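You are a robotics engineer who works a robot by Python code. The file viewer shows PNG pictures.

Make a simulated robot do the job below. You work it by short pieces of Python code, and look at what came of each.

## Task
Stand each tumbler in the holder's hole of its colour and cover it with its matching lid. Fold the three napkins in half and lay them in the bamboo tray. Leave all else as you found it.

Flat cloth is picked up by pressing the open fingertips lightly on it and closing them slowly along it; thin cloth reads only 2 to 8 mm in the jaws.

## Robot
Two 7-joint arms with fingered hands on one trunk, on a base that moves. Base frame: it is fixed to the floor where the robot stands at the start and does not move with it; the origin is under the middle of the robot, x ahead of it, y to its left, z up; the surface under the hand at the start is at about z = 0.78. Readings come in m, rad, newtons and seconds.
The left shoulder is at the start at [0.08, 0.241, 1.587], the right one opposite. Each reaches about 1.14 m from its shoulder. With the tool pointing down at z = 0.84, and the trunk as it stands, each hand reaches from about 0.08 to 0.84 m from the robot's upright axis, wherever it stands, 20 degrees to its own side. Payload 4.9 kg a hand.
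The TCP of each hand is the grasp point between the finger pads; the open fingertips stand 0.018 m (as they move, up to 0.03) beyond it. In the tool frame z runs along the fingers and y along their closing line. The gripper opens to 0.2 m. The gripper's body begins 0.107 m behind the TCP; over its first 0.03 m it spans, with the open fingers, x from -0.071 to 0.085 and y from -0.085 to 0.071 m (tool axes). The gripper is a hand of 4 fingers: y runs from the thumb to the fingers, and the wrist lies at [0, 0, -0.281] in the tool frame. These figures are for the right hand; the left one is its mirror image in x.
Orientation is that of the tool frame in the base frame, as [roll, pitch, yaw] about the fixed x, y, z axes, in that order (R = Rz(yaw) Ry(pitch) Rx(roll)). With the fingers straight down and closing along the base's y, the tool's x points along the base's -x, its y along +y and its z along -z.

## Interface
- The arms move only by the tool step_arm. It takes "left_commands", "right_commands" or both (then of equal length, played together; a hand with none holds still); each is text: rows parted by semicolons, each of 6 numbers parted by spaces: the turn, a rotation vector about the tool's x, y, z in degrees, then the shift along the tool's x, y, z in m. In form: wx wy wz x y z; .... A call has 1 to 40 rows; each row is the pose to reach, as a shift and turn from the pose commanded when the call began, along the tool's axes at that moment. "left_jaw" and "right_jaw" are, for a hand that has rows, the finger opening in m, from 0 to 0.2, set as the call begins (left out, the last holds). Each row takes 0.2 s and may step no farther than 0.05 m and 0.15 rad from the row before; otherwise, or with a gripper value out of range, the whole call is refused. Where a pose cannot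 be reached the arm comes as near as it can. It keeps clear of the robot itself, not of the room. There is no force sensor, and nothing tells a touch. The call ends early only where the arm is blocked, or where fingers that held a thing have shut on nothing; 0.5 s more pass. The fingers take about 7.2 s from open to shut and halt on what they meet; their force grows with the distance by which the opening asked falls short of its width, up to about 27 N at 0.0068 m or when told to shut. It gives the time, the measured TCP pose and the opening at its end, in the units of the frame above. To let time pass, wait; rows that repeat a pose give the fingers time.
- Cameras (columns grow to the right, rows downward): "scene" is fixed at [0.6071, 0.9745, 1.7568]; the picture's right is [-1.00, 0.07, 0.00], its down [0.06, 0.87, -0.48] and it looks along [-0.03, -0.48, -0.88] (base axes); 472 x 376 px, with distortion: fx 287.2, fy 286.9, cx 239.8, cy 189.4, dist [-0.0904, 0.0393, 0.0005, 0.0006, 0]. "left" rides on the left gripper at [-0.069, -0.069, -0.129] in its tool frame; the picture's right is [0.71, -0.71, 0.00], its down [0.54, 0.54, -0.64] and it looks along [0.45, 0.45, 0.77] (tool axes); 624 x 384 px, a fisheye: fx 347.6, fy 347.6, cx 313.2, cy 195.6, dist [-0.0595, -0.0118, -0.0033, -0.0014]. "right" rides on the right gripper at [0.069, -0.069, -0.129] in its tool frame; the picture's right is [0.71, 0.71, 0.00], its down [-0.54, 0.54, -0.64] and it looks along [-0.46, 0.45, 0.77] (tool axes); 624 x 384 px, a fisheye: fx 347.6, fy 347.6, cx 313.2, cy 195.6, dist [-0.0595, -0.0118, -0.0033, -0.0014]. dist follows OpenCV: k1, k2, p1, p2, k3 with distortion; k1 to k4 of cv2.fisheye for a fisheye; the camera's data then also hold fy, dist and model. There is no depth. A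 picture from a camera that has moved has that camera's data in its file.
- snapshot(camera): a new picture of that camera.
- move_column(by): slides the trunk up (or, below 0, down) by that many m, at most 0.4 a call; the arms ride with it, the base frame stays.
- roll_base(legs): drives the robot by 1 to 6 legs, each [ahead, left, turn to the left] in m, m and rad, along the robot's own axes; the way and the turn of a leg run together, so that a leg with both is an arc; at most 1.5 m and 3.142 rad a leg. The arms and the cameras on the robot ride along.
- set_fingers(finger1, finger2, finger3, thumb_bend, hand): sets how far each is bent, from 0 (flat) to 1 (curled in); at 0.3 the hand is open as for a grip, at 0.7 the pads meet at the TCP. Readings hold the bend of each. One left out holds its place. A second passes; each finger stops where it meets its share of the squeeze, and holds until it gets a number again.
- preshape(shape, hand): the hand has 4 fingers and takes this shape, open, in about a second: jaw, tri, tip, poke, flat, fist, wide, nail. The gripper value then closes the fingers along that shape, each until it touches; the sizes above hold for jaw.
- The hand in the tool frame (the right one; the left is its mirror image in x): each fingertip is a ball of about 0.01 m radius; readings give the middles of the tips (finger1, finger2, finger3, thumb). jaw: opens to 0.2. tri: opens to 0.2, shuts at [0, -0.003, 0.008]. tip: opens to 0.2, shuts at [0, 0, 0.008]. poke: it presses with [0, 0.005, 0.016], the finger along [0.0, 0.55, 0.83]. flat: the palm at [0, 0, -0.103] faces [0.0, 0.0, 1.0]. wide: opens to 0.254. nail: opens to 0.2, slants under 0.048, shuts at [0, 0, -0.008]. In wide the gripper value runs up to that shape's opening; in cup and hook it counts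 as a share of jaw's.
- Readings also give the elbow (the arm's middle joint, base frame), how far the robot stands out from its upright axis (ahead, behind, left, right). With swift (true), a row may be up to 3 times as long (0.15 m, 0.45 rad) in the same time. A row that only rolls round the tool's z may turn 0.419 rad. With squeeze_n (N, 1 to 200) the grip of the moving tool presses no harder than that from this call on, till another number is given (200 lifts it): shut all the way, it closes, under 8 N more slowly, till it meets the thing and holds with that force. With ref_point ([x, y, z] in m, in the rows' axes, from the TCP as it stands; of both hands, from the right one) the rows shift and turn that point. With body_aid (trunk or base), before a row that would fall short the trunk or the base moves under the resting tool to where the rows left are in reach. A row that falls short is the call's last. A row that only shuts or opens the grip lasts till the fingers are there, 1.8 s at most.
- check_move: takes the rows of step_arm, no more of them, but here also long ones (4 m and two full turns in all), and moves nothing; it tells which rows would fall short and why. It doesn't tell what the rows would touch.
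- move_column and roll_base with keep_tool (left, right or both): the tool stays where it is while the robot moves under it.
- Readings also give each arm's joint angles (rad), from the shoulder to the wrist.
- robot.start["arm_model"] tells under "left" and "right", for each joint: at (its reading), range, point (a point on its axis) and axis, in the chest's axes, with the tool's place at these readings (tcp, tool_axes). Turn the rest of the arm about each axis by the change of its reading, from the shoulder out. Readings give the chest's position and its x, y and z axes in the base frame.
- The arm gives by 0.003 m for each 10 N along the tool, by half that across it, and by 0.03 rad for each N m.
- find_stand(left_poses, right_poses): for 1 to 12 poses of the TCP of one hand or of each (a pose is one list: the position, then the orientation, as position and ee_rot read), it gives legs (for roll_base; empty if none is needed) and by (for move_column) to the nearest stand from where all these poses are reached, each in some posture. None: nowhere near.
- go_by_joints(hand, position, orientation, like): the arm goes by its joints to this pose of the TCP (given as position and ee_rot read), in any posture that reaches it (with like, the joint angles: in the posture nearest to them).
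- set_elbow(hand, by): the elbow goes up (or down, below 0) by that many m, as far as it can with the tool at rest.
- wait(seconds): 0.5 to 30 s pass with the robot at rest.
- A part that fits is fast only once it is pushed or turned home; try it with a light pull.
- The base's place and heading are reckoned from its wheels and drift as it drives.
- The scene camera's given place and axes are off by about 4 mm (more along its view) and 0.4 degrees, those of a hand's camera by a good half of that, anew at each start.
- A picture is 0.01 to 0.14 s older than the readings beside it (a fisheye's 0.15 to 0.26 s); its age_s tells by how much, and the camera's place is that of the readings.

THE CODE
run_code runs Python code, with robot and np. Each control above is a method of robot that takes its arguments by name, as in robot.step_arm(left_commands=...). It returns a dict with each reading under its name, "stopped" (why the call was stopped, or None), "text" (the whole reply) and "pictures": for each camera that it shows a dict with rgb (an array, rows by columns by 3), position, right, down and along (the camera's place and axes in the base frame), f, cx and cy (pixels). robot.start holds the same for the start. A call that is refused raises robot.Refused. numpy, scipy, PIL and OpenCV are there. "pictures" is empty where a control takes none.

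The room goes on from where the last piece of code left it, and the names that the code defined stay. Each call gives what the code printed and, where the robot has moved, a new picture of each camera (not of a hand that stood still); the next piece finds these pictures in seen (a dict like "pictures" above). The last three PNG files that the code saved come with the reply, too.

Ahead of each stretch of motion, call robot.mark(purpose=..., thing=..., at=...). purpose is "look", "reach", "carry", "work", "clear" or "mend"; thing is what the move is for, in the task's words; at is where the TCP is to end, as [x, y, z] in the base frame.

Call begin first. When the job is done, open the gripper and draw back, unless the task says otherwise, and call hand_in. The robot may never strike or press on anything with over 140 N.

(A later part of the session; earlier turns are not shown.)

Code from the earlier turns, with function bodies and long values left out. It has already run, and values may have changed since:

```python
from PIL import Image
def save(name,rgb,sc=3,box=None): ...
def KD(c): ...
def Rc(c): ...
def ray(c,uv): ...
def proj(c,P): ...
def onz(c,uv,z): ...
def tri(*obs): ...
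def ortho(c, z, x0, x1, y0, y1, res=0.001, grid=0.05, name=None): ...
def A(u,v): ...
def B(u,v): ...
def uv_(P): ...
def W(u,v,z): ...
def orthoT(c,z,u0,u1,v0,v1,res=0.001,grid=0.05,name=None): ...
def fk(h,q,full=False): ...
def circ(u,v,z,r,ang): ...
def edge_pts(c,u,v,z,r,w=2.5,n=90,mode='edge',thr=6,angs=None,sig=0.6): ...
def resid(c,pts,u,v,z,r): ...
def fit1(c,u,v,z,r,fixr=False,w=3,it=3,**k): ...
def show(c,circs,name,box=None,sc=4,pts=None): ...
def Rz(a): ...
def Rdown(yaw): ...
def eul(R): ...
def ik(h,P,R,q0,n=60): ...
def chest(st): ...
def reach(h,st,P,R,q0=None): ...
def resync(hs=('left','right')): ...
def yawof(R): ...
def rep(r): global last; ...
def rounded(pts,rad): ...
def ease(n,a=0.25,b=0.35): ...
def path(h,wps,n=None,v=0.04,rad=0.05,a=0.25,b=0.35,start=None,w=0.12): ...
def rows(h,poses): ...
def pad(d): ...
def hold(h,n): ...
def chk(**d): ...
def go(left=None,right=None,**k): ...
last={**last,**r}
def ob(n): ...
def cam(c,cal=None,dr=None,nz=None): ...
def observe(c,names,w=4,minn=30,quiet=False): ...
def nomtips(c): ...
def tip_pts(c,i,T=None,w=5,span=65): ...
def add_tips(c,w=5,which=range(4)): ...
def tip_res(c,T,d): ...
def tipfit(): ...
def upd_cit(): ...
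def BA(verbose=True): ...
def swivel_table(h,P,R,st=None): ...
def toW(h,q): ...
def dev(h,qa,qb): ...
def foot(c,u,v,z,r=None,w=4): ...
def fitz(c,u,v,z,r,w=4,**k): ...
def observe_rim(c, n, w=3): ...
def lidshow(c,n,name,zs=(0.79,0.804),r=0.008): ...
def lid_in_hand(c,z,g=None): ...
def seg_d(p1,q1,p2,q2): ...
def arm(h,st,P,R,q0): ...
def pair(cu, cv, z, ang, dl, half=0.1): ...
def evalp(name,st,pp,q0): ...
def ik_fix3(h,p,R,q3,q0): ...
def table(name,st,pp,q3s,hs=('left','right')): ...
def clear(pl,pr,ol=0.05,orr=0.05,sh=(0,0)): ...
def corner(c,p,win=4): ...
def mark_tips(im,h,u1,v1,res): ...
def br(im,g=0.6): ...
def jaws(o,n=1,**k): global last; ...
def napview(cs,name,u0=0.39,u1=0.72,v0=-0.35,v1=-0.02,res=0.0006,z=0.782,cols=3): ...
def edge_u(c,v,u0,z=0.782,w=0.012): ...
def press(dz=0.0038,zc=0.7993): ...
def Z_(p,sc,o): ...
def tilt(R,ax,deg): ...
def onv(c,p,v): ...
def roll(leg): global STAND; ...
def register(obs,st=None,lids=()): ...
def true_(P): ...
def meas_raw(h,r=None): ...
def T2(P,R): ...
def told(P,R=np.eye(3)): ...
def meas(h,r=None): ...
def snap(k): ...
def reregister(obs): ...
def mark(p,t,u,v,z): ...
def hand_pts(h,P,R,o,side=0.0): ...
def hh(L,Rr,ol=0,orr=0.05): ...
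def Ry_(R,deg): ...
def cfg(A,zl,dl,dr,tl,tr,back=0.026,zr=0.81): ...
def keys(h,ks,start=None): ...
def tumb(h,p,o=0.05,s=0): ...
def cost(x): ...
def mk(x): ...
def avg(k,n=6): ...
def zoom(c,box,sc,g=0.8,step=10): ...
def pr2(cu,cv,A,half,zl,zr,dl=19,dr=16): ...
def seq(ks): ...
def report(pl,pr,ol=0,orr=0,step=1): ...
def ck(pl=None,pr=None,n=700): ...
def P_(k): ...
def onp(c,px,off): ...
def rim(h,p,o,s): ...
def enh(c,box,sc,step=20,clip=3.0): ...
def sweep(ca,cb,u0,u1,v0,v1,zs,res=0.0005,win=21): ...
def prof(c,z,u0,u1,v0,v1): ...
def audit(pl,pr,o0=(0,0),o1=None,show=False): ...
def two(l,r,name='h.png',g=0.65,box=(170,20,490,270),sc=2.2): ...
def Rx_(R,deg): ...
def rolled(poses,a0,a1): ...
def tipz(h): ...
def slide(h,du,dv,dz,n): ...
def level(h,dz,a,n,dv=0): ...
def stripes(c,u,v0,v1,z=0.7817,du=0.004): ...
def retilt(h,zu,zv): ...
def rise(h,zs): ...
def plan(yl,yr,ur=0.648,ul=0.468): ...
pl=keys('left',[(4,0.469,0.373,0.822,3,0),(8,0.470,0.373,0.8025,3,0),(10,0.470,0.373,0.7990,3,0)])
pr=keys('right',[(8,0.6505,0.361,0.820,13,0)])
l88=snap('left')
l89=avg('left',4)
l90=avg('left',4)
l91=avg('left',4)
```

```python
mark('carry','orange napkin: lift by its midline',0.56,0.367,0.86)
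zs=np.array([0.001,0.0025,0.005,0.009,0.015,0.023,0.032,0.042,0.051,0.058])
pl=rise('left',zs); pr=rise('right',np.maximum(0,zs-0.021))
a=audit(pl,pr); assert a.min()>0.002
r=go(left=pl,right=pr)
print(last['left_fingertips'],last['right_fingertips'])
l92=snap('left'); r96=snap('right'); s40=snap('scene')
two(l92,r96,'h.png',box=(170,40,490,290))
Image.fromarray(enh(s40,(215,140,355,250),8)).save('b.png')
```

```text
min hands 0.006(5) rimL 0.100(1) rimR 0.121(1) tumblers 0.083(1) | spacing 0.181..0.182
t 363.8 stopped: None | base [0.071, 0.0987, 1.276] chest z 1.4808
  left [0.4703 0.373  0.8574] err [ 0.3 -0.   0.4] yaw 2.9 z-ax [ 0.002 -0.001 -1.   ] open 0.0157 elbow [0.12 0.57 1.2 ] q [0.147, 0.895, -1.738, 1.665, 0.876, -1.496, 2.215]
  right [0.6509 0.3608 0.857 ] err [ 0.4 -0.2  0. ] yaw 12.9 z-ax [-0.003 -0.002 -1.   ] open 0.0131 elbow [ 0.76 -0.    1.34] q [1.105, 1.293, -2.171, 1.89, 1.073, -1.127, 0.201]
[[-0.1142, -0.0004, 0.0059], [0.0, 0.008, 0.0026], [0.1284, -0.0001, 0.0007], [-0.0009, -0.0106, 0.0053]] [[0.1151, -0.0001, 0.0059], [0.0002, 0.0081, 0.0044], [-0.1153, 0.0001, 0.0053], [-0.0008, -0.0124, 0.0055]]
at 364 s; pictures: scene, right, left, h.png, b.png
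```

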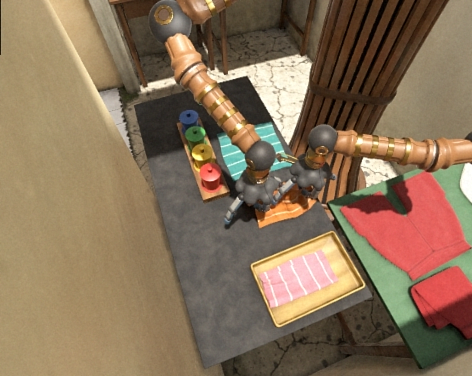

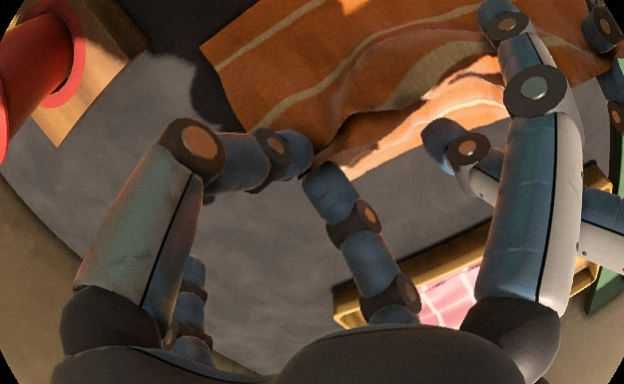

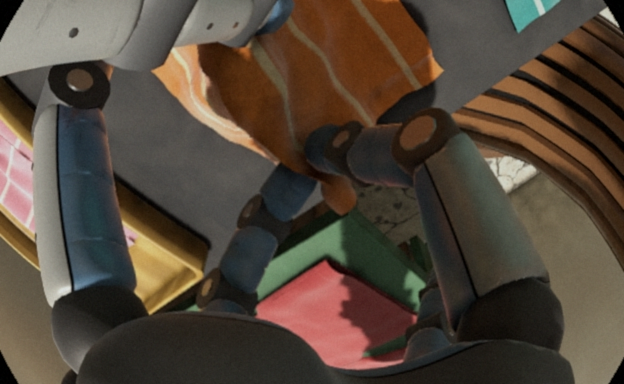

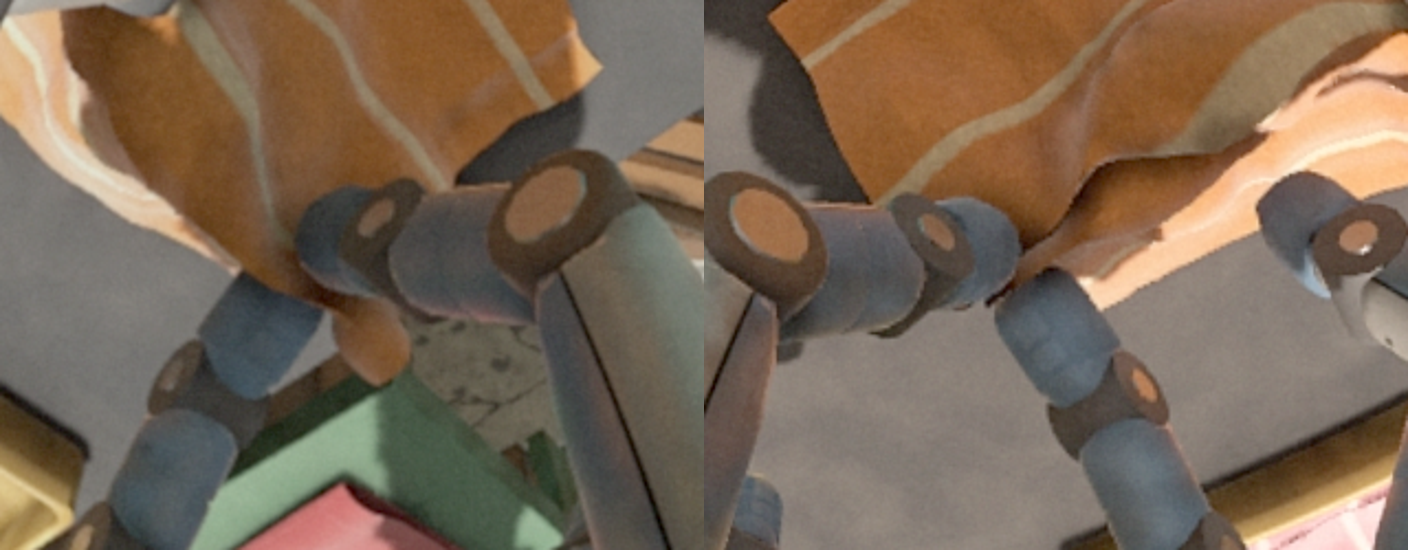

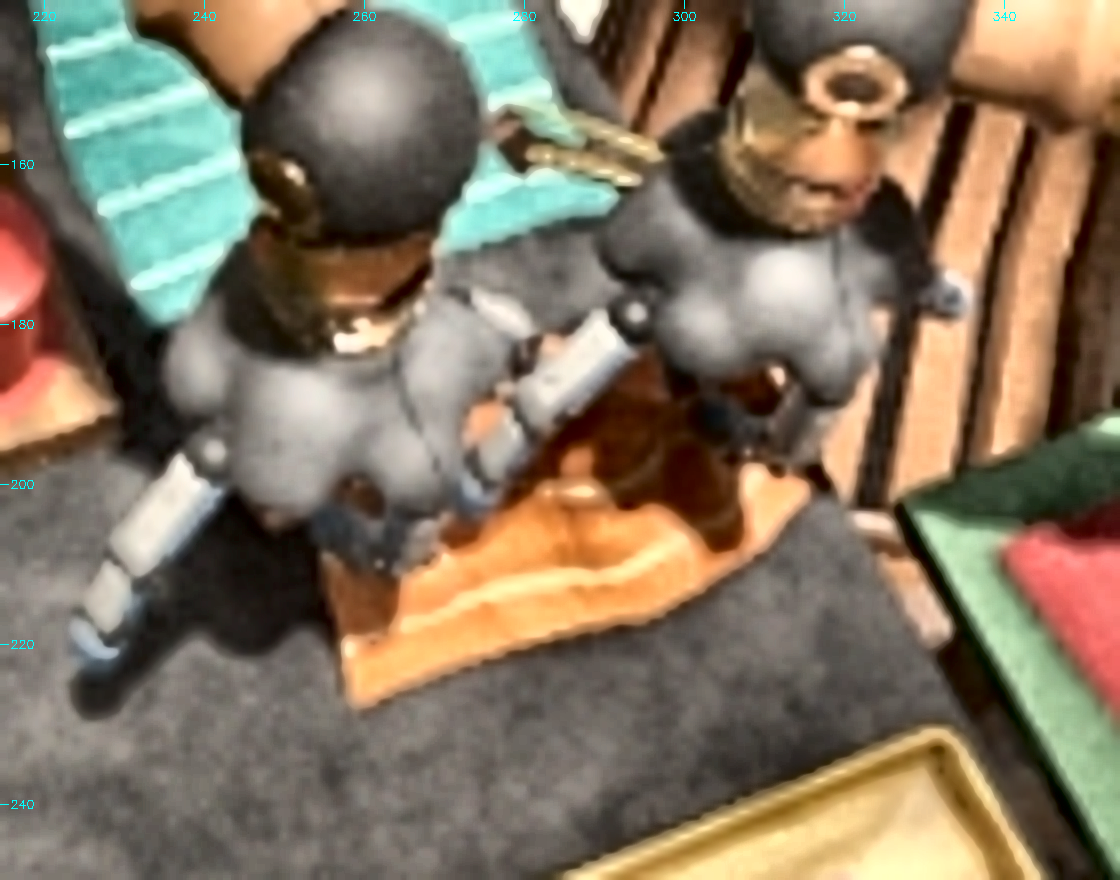

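```python
pl=keys('left',[(5,0.472,0.380,0.905,3,0),(14,0.496,0.500,0.915,6,0)])
pr=keys('right',[(5,0.657,0.372,0.912,14,0),(14,0.686,0.500,0.928,16,0)])
a=audit(pl,pr); ck(pl,pr); assert a.min()>0.003
mark('carry','orange napkin: to the bamboo tray',0.595,0.657,0.813)
r=go(left=pl,right=pr)
l93=avg('left',3); r97=avg('right',3); s41=avg('scene',4)
two(l93,r97,'h.png',box=(170,0,490,250))
Image.fromarray(enh(s41,(225,170,385,310),7)).save('b.png')
```

```text
min hands 0.006(7) rimL 0.090(14) rimR 0.102(14) tumblers 0.083(1) | spacing 0.181..0.190
check: every row is in reach
t 367.0 stopped: None | base [0.071, 0.0987, 1.276] chest z 1.4804
  left [0.496  0.5001 0.9153] err [-0.   0.1  0.3] yaw 6.1 z-ax [-0.002 -0.001 -1.   ] open 0.0157 elbow [0.11 0.62 1.24] q [0.22, 1.012, -1.634, 1.578, 1.007, -1.518, 2.058]
  right [0.6863 0.5001 0.9284] err [0.3 0.1 0.4] yaw 16.1 z-ax [-0.002 -0.001 -1.   ] open 0.0131 elbow [0.76 0.1  1.37] q [0.862, 1.354, -1.96, 1.646, 1.306, -1.206, 0.035]
at 368 s; pictures: scene, right, left, h.png, b.png
```

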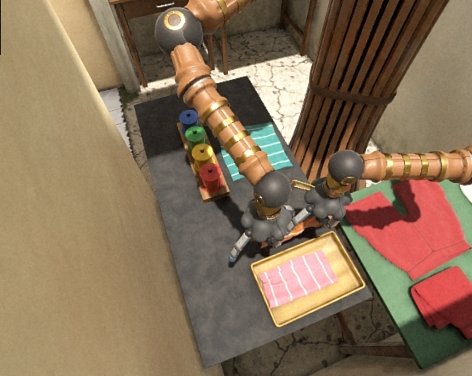

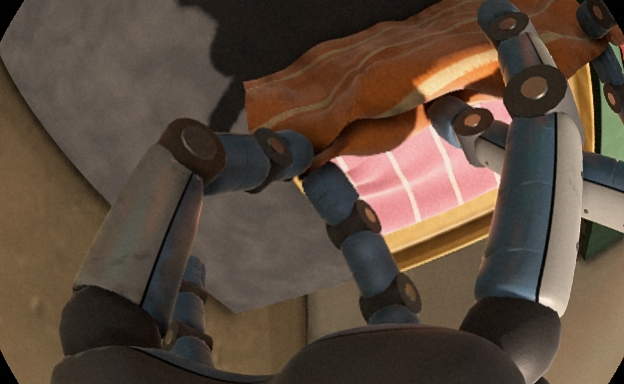

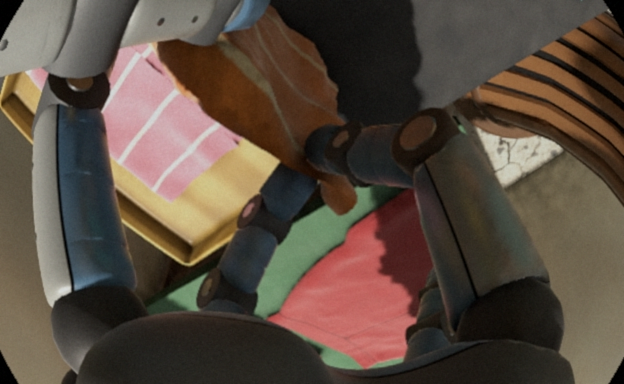

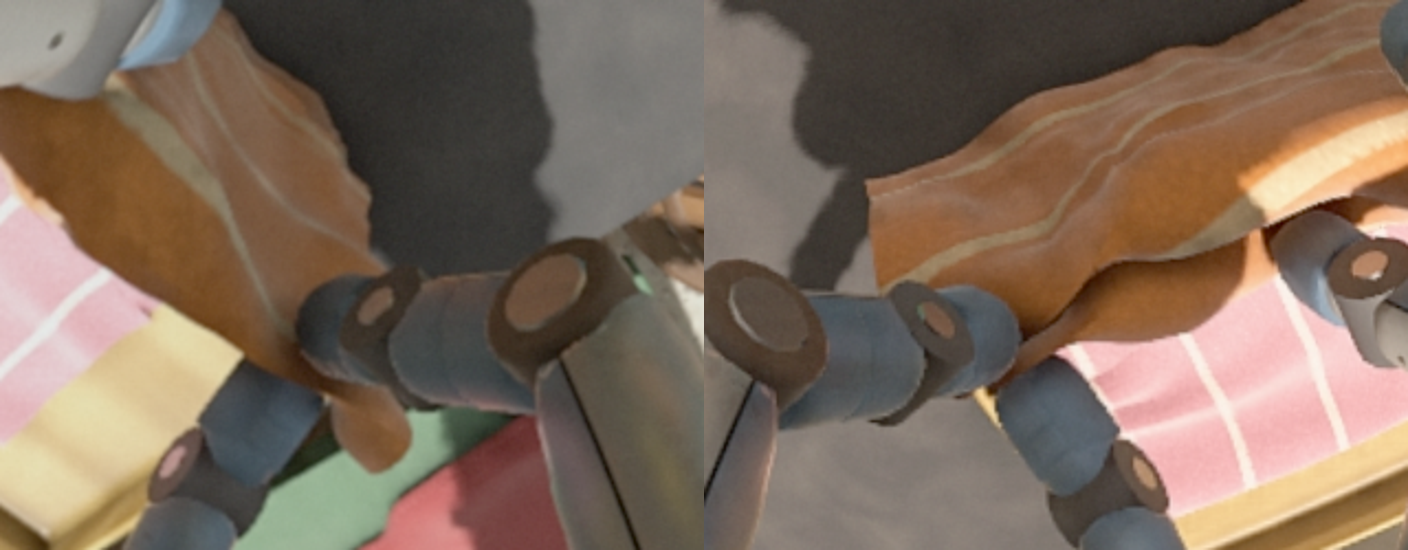

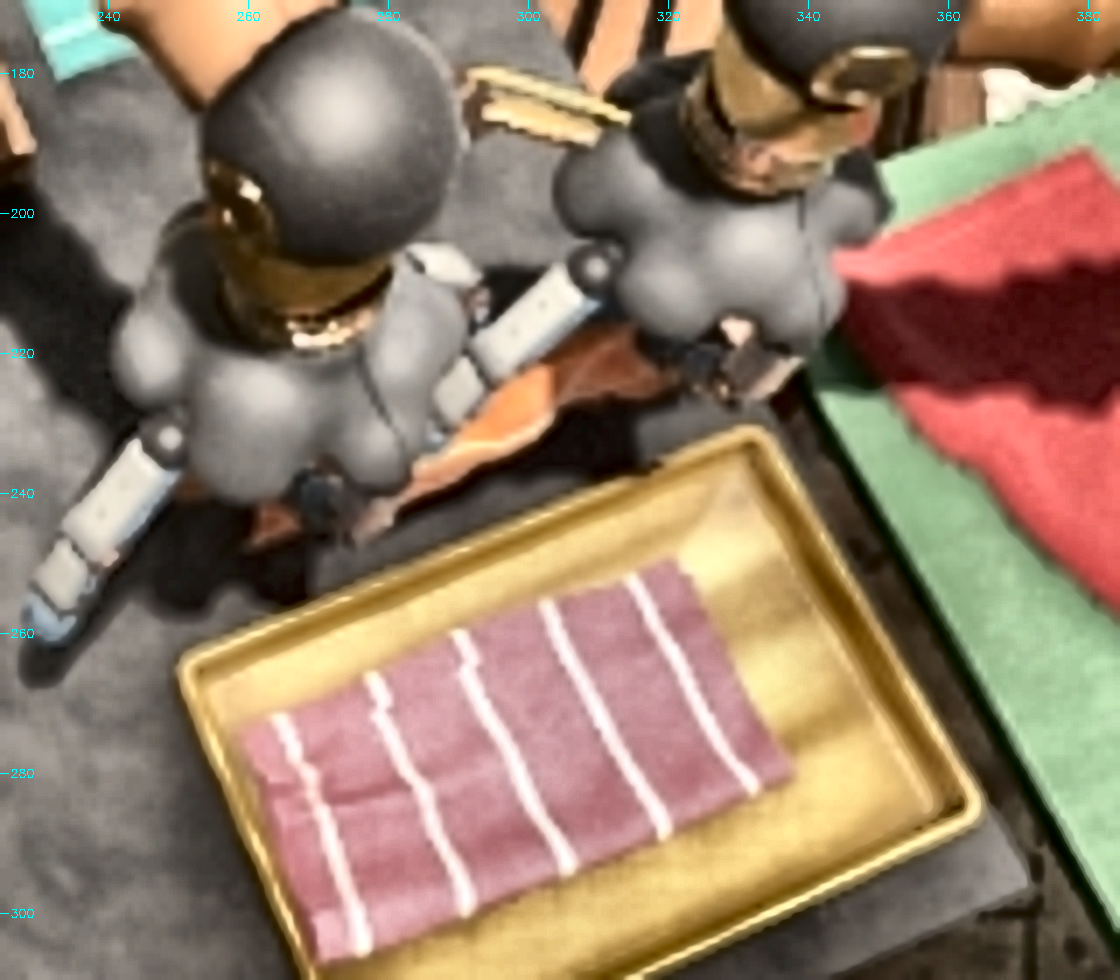

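```python
Image.fromarray(np.hstack([enh(r97,(220,0,600,200),2),enh(l93,(100,0,420,200),2)])).save('a.png')
for z in(0.82,0.83,0.84,0.85,0.86):
    print(z,'R corner',np.round(uv_(onz(cam(r97),(245,82),z)),3),'scene',np.round(uv_(onz(cam(s41),(260,247),z)),3),'| scene front',np.round(uv_(onz(cam(s41),(275,247),z)),3),np.round(uv_(onz(cam(s41),(320,224),z)),3),'| L corner',np.round(uv_(onz(cam(l93),(345,122),z)),3),np.round(uv_(onz(cam(l93),(322,52),z)),3))
```

```text
0.82 R corner [0.725 0.472 0.82 ] scene [0.691 0.504 0.82 ] | scene front [0.644 0.522 0.82 ] [0.461 0.503 0.82 ] | L corner [0.461 0.496 0.82 ] [0.515 0.476 0.82 ]
0.83 R corner [0.721 0.47  0.83 ] scene [0.693 0.506 0.83 ] | scene front [0.646 0.524 0.83 ] [0.466 0.506 0.83 ] | L corner [0.466 0.494 0.83 ] [0.517 0.474 0.83 ]
0.84 R corner [0.718 0.468 0.84 ] scene [0.695 0.509 0.84 ] | scene front [0.648 0.527 0.84 ] [0.47  0.509 0.84 ] | L corner [0.471 0.491 0.84 ] [0.519 0.473 0.84 ]
0.85 R corner [0.714 0.465 0.85 ] scene [0.696 0.512 0.85 ] | scene front [0.651 0.529 0.85 ] [0.474 0.511 0.85 ] | L corner [0.476 0.488 0.85 ] [0.522 0.471 0.85 ]
0.86 R corner [0.711 0.463 0.86 ] scene [0.698 0.514 0.86 ] | scene front [0.653 0.532 0.86 ] [0.479 0.514 0.86 ] | L corner [0.481 0.486 0.86 ] [0.524 0.469 0.86 ]
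at 368 s; pictures: a.png
```

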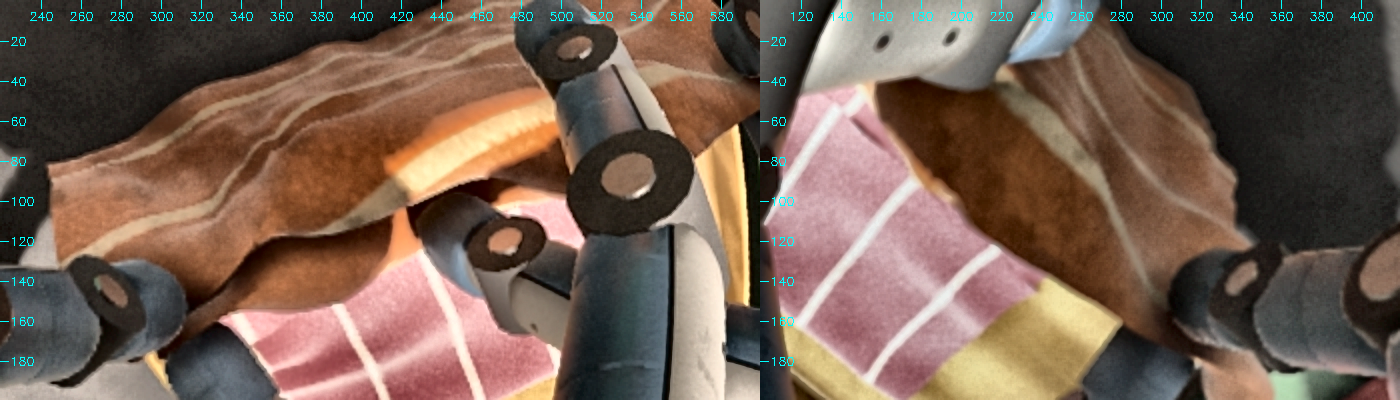

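```python
pl=keys('left',[(4,0.499,0.548,0.882,7,0),(7,0.500,0.590,0.846,8,0),(10,0.500,0.620,0.826,9,0),(14,0.500,0.646,0.815,10,0)])
pr=keys('right',[(4,0.688,0.548,0.895,17,0),(7,0.689,0.595,0.852,18,0),(10,0.689,0.630,0.828,19,0),(14,0.689,0.660,0.815,20,0)])
a=audit(pl,pr); ck(pl,pr); assert a.min()>0.003
r=go(left=pl,right=pr)
l94=avg('left',3); r98=avg('right',3); s42=avg('scene',4)
two(l94,r98,'h.png',box=(150,0,520,270),sc=1.9)
napview([l94,r98],'c.png',0.41,0.76,0.52,0.78,0.0005,0.79,2)
```

```text
min hands 0.006(14) rimL 0.020(14) rimR 0.021(8) tumblers 0.204(1) | spacing 0.189..0.190
check: every row is in reach
t 371.3 stopped: None | base [0.071, 0.0987, 1.276] chest z 1.4808
  left [0.5001 0.6457 0.815 ] err [ 0.1 -0.3  0. ] yaw 9.9 z-ax [-0.001  0.006 -1.   ] open 0.0157 elbow [0.12 0.61 1.23] q [0.188, 0.983, -1.607, 1.117, 1.033, -1.293, 1.749]
  right [0.6897 0.6599 0.8146] err [ 0.7 -0.1 -0.4] yaw 19.9 z-ax [ 0.002 -0.001 -1.   ] open 0.012 elbow [0.65 0.28 1.29] q [0.379, 1.155, -1.836, 0.841, 1.407, -1.103, -0.349]
at 371 s; pictures: scene, right, left, h.png, c.png
```

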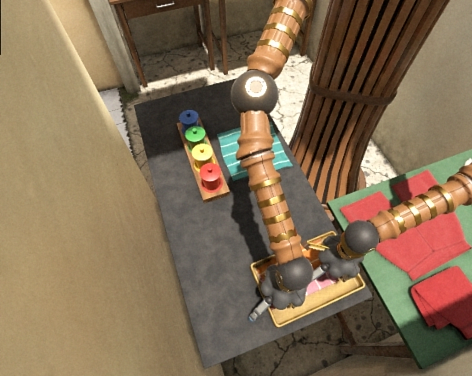

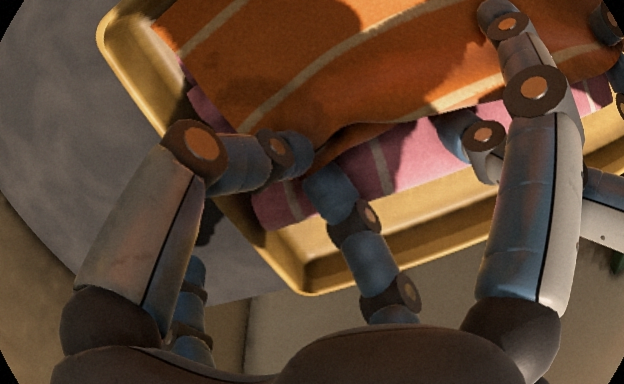

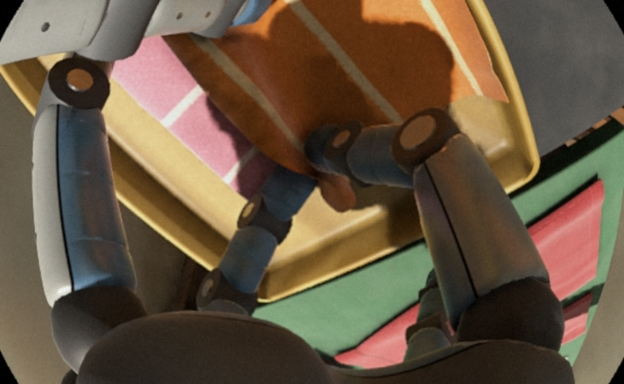

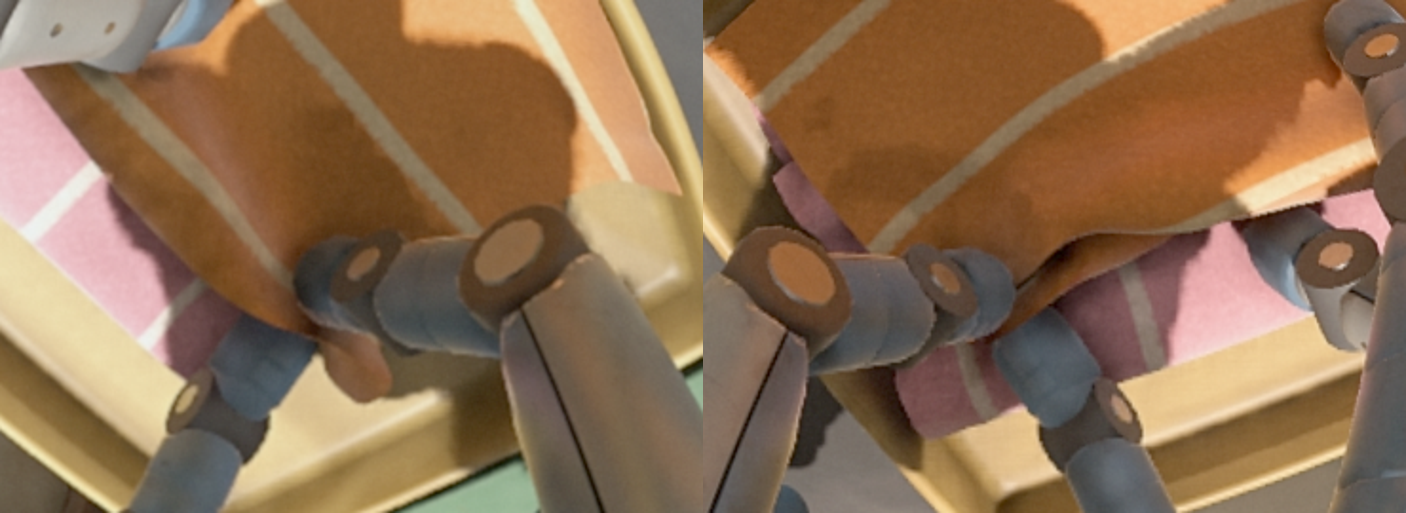

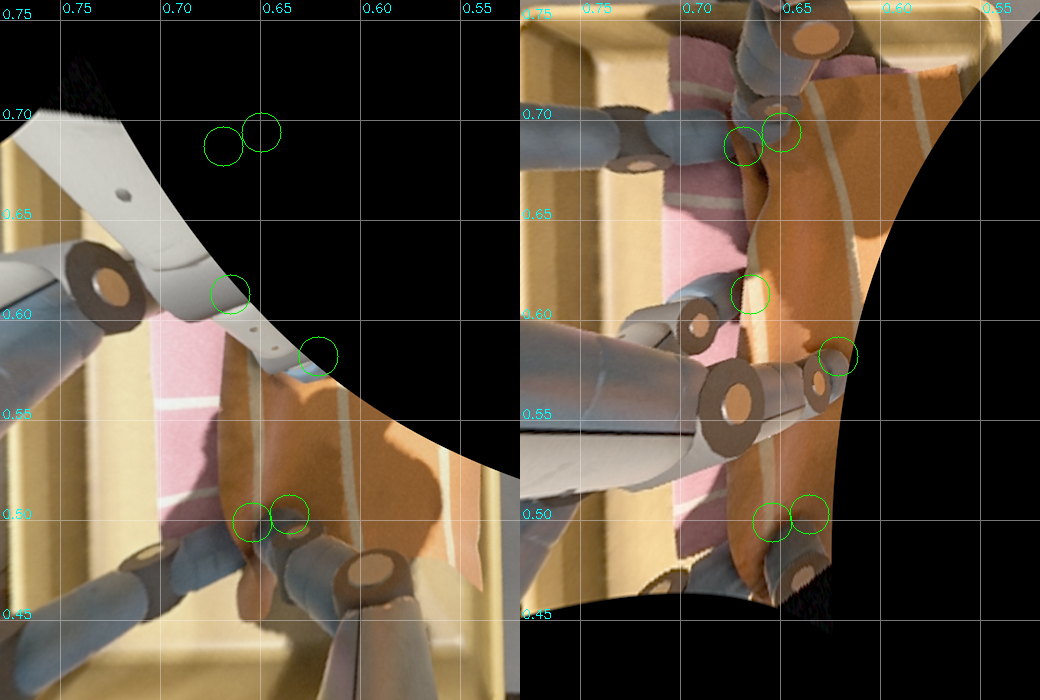

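```python
pl=keys('left',[(6,0.500,0.680,0.815,6,0)])
pr=keys('right',[(6,0.690,0.680,0.815,16,0)])
a=audit(pl,pr); ck(pl,pr); assert a.min()>0.003
r=go(left=pl,right=pr)
l95=avg('left',4); r99=avg('right',4); s43=avg('scene',4)
Image.fromarray(np.hstack([enh(l95,(150,0,520,270),2),enh(r99,(120,0,490,270),2)])).save('h.png')
napview([l95,r99],'c.png',0.41,0.76,0.52,0.78,0.0005,0.79,2)
Image.fromarray(enh(s43,(235,215,385,330),8)).save('b.png')
```

```text
min hands 0.006(1) rimL 0.020(1) rimR 0.027(6) tumblers 0.329(1) | spacing 0.190..0.190
check: every row is in reach
t 373.4 stopped: None | base [0.071, 0.0987, 1.276] chest z 1.4808
  left [0.4995 0.6801 0.8146] err [-0.5  0.1 -0.4] yaw 6.2 z-ax [ 0.    -0.004 -1.   ] open 0.0157 elbow [0.13 0.61 1.24] q [0.175, 0.997, -1.58, 1.021, 1.068, -1.274, 1.595]
  right [0.6907 0.6807 0.8157] err [0.7 0.7 0.7] yaw 15.9 z-ax [-0.001 -0.002 -1.   ] open 0.012 elbow [0.63 0.3  1.29] q [0.298, 1.145, -1.787, 0.707, 1.436, -1.112, -0.351]
at 373 s; pictures: scene, right, left, h.png, c.png, b.png
```

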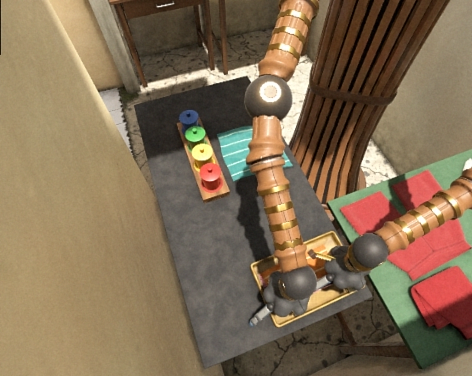

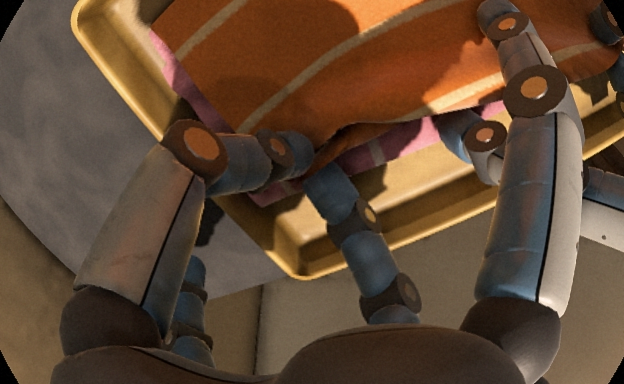

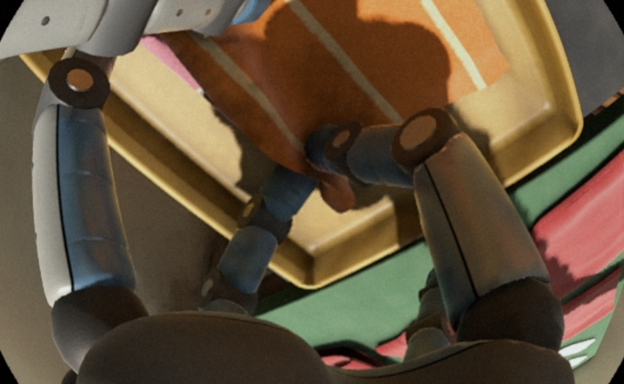

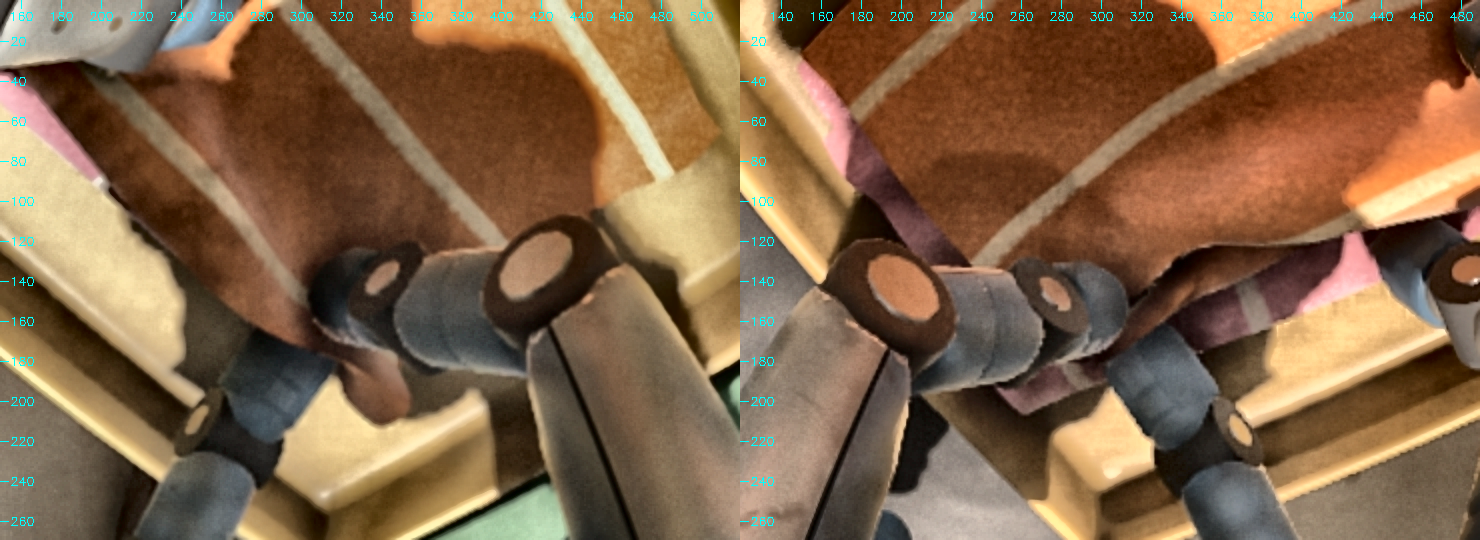

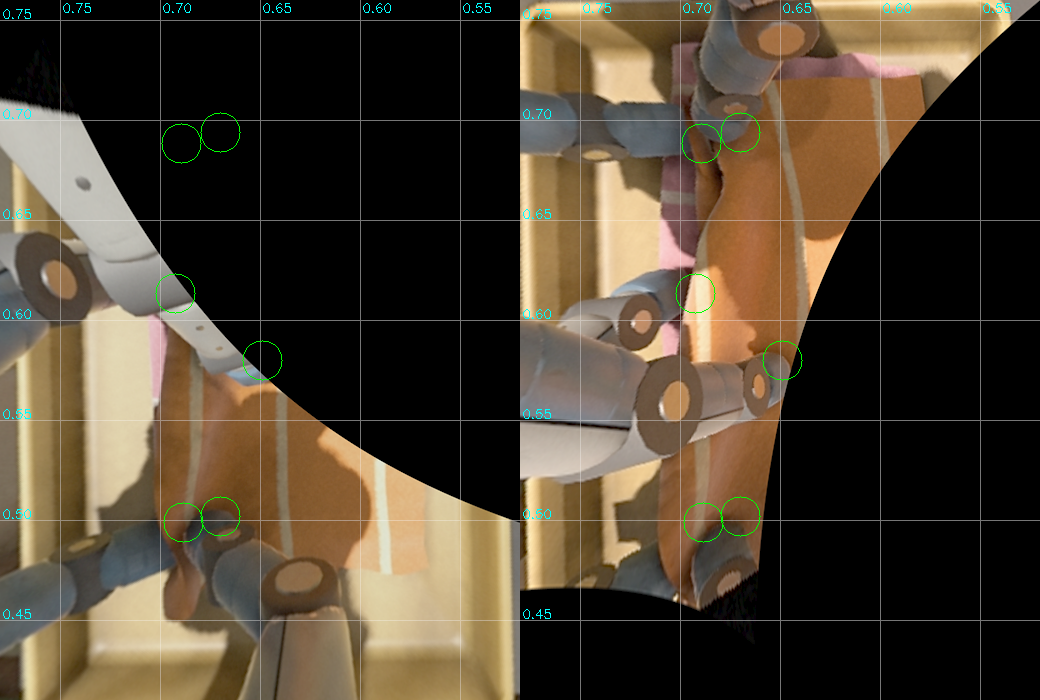

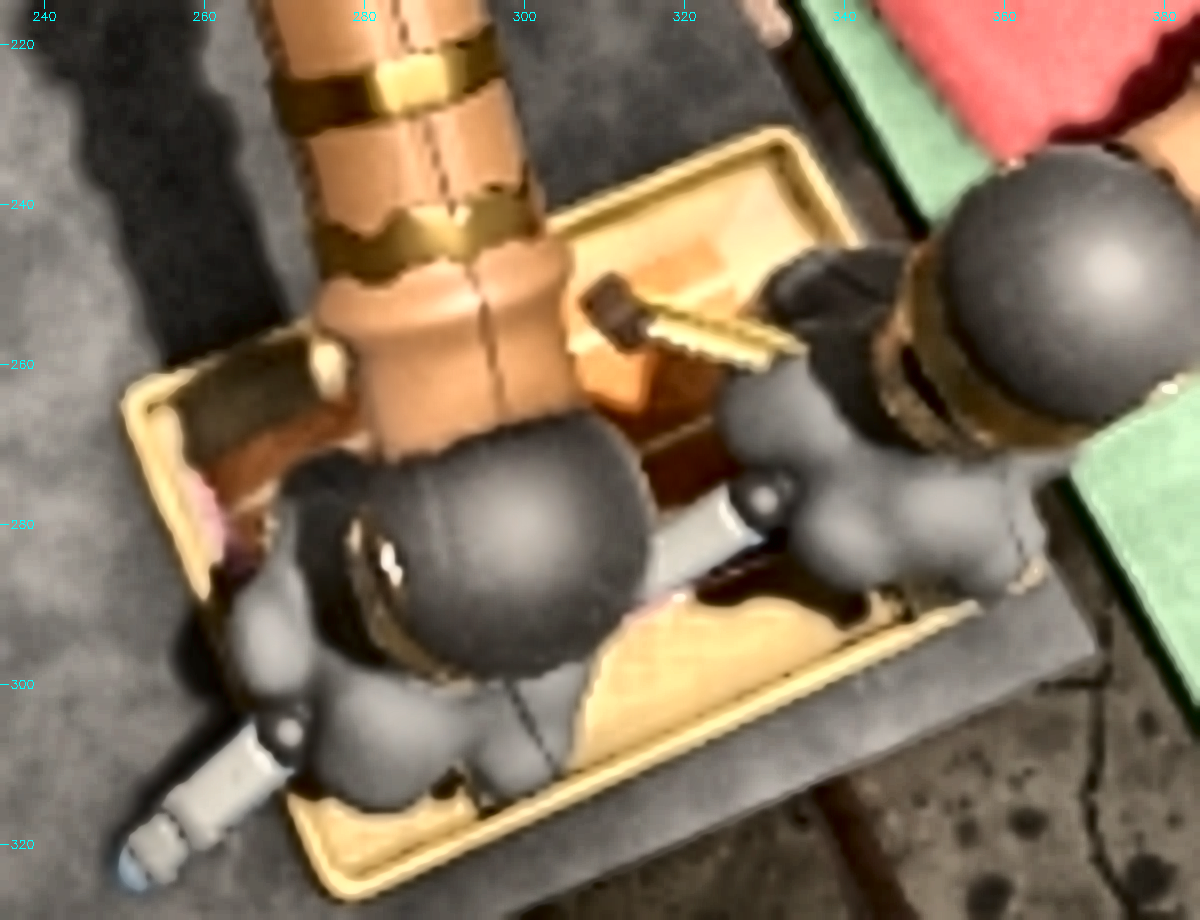

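```python
pl=keys('left',[(2,0.500,0.681,0.8125,6,0),(6,0.499,0.684,0.8125,6,0),(9,0.496,0.686,0.835,6,0),(12,0.492,0.675,0.875,6,0)])
pr=keys('right',[(2,0.690,0.681,0.8125,16,0),(6,0.691,0.684,0.8125,16,0),(9,0.694,0.686,0.835,16,0),(12,0.698,0.675,0.875,16,0)])
a=audit(pl,pr,(0,0),(0.04,0.04)); ck(pl,pr); assert a.min()>0.003
mark('clear','orange napkin: let go',0.595,0.675,0.875)
r=go(left=pl,right=pr,left_jaw=0.04,right_jaw=0.04)
l96=avg('left',4); r100=avg('right',4); s44=avg('scene',4)
Image.fromarray(np.hstack([enh(l96,(150,0,520,270),2),enh(r100,(120,0,490,270),2)])).save('h.png')
napview([l96,r100],'c.png',0.41,0.76,0.52,0.78,0.0005,0.79,2)
```

```text
min hands 0.007(2) rimL 0.009(6) rimR 0.011(6) tumblers 0.350(12) | spacing 0.190..0.206
check: every row is in reach
t 376.3 stopped: None | base [0.071, 0.0987, 1.276] chest z 1.4809
  left [0.4919 0.6755 0.875 ] err [-0.1  0.5  0. ] yaw 6.3 z-ax [ 0.    -0.002 -1.   ] open 0.0395 elbow [0.1  0.63 1.26] q [0.257, 1.045, -1.581, 1.21, 1.073, -1.381, 1.672]
  right [0.6984 0.6744 0.876 ] err [ 0.4 -0.6  1. ] yaw 15.8 z-ax [-0.001 -0.002 -1.   ] open 0.0397 elbow [0.67 0.28 1.32] q [0.407, 1.232, -1.808, 0.918, 1.428, -1.18, -0.255]
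at 376 s; pictures: scene, right, left, h.png, c.png
```

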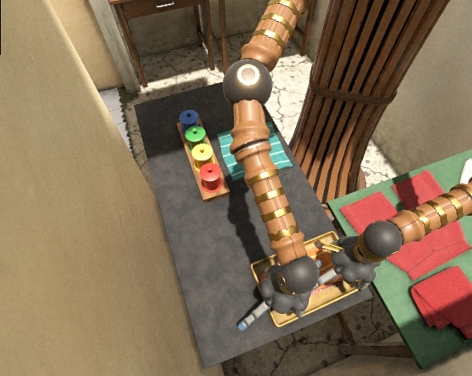

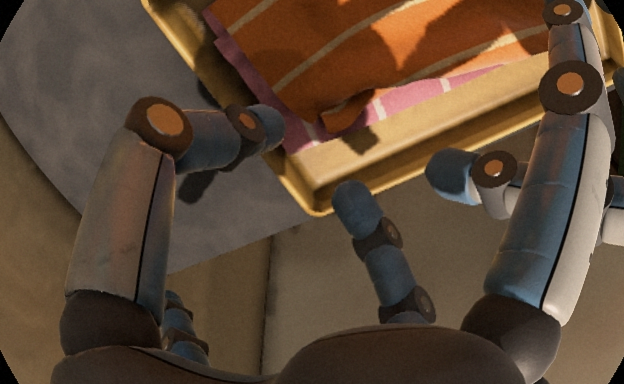

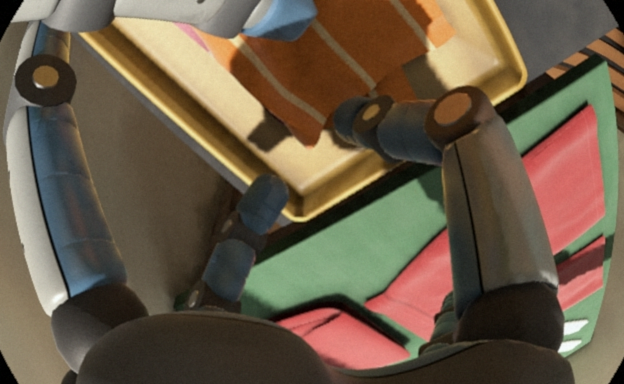

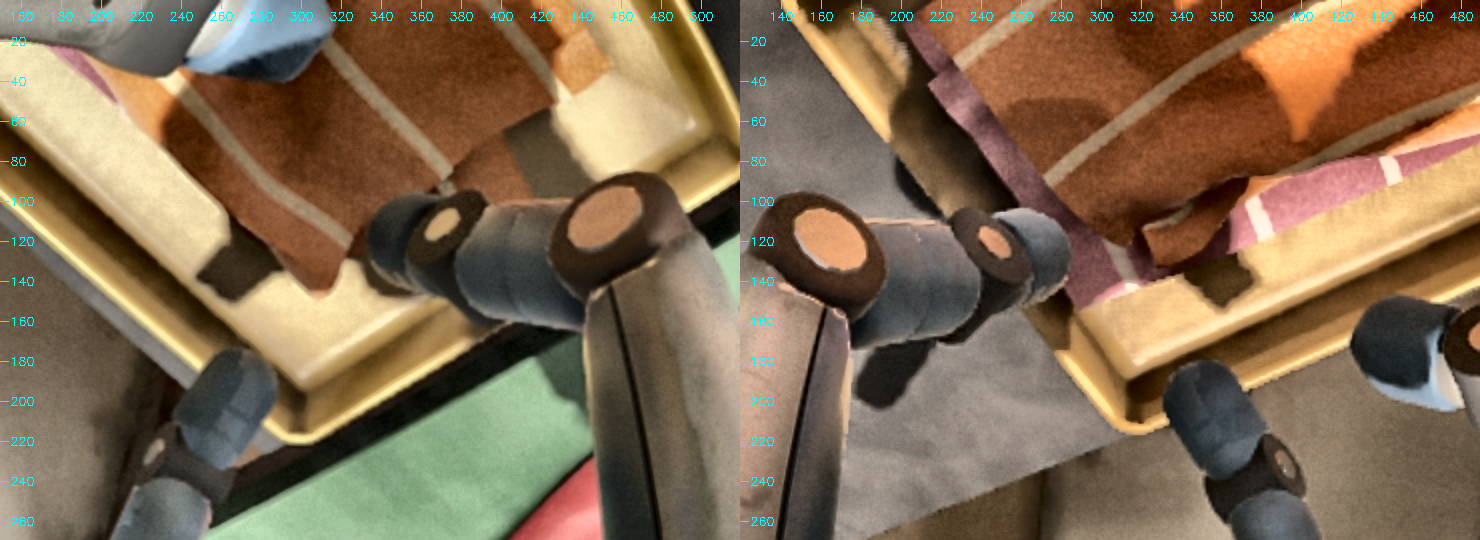

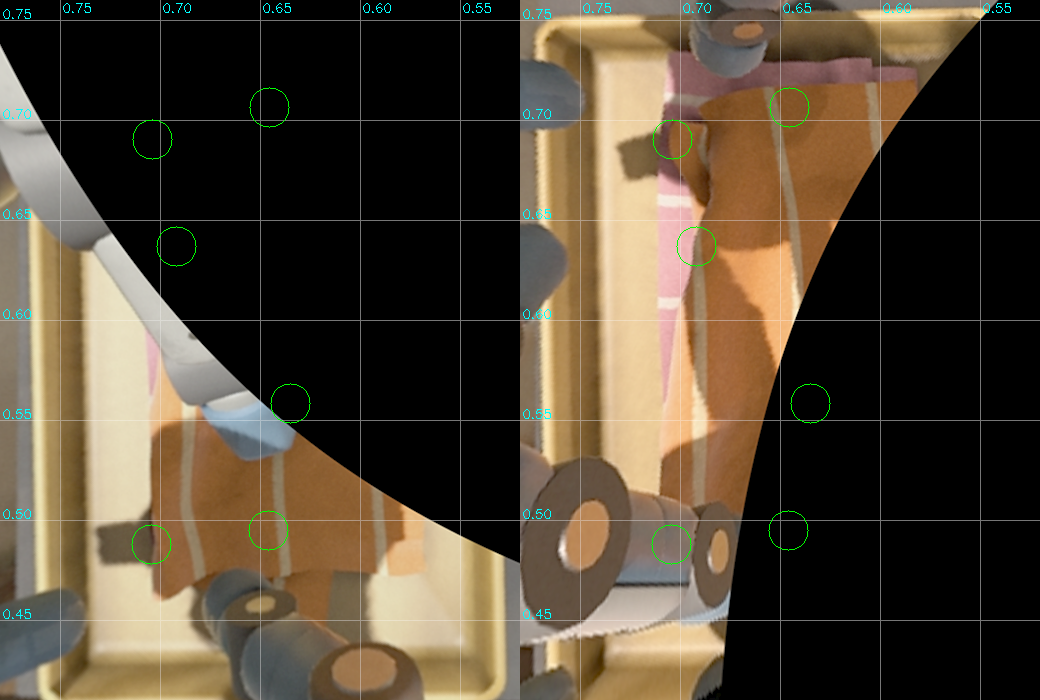

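```python
l96=avg('left',8); r100=avg('right',8); s44=avg('scene',8)
Image.fromarray(enh(l96,(200,0,480,170),5)).save('a.png')
Image.fromarray(enh(r100,(180,0,560,170),4)).save('b.png')
Image.fromarray(enh(s44,(240,220,380,330),9)).save('c.png')
```

```text
at 376 s; pictures: a.png, b.png, c.png
```

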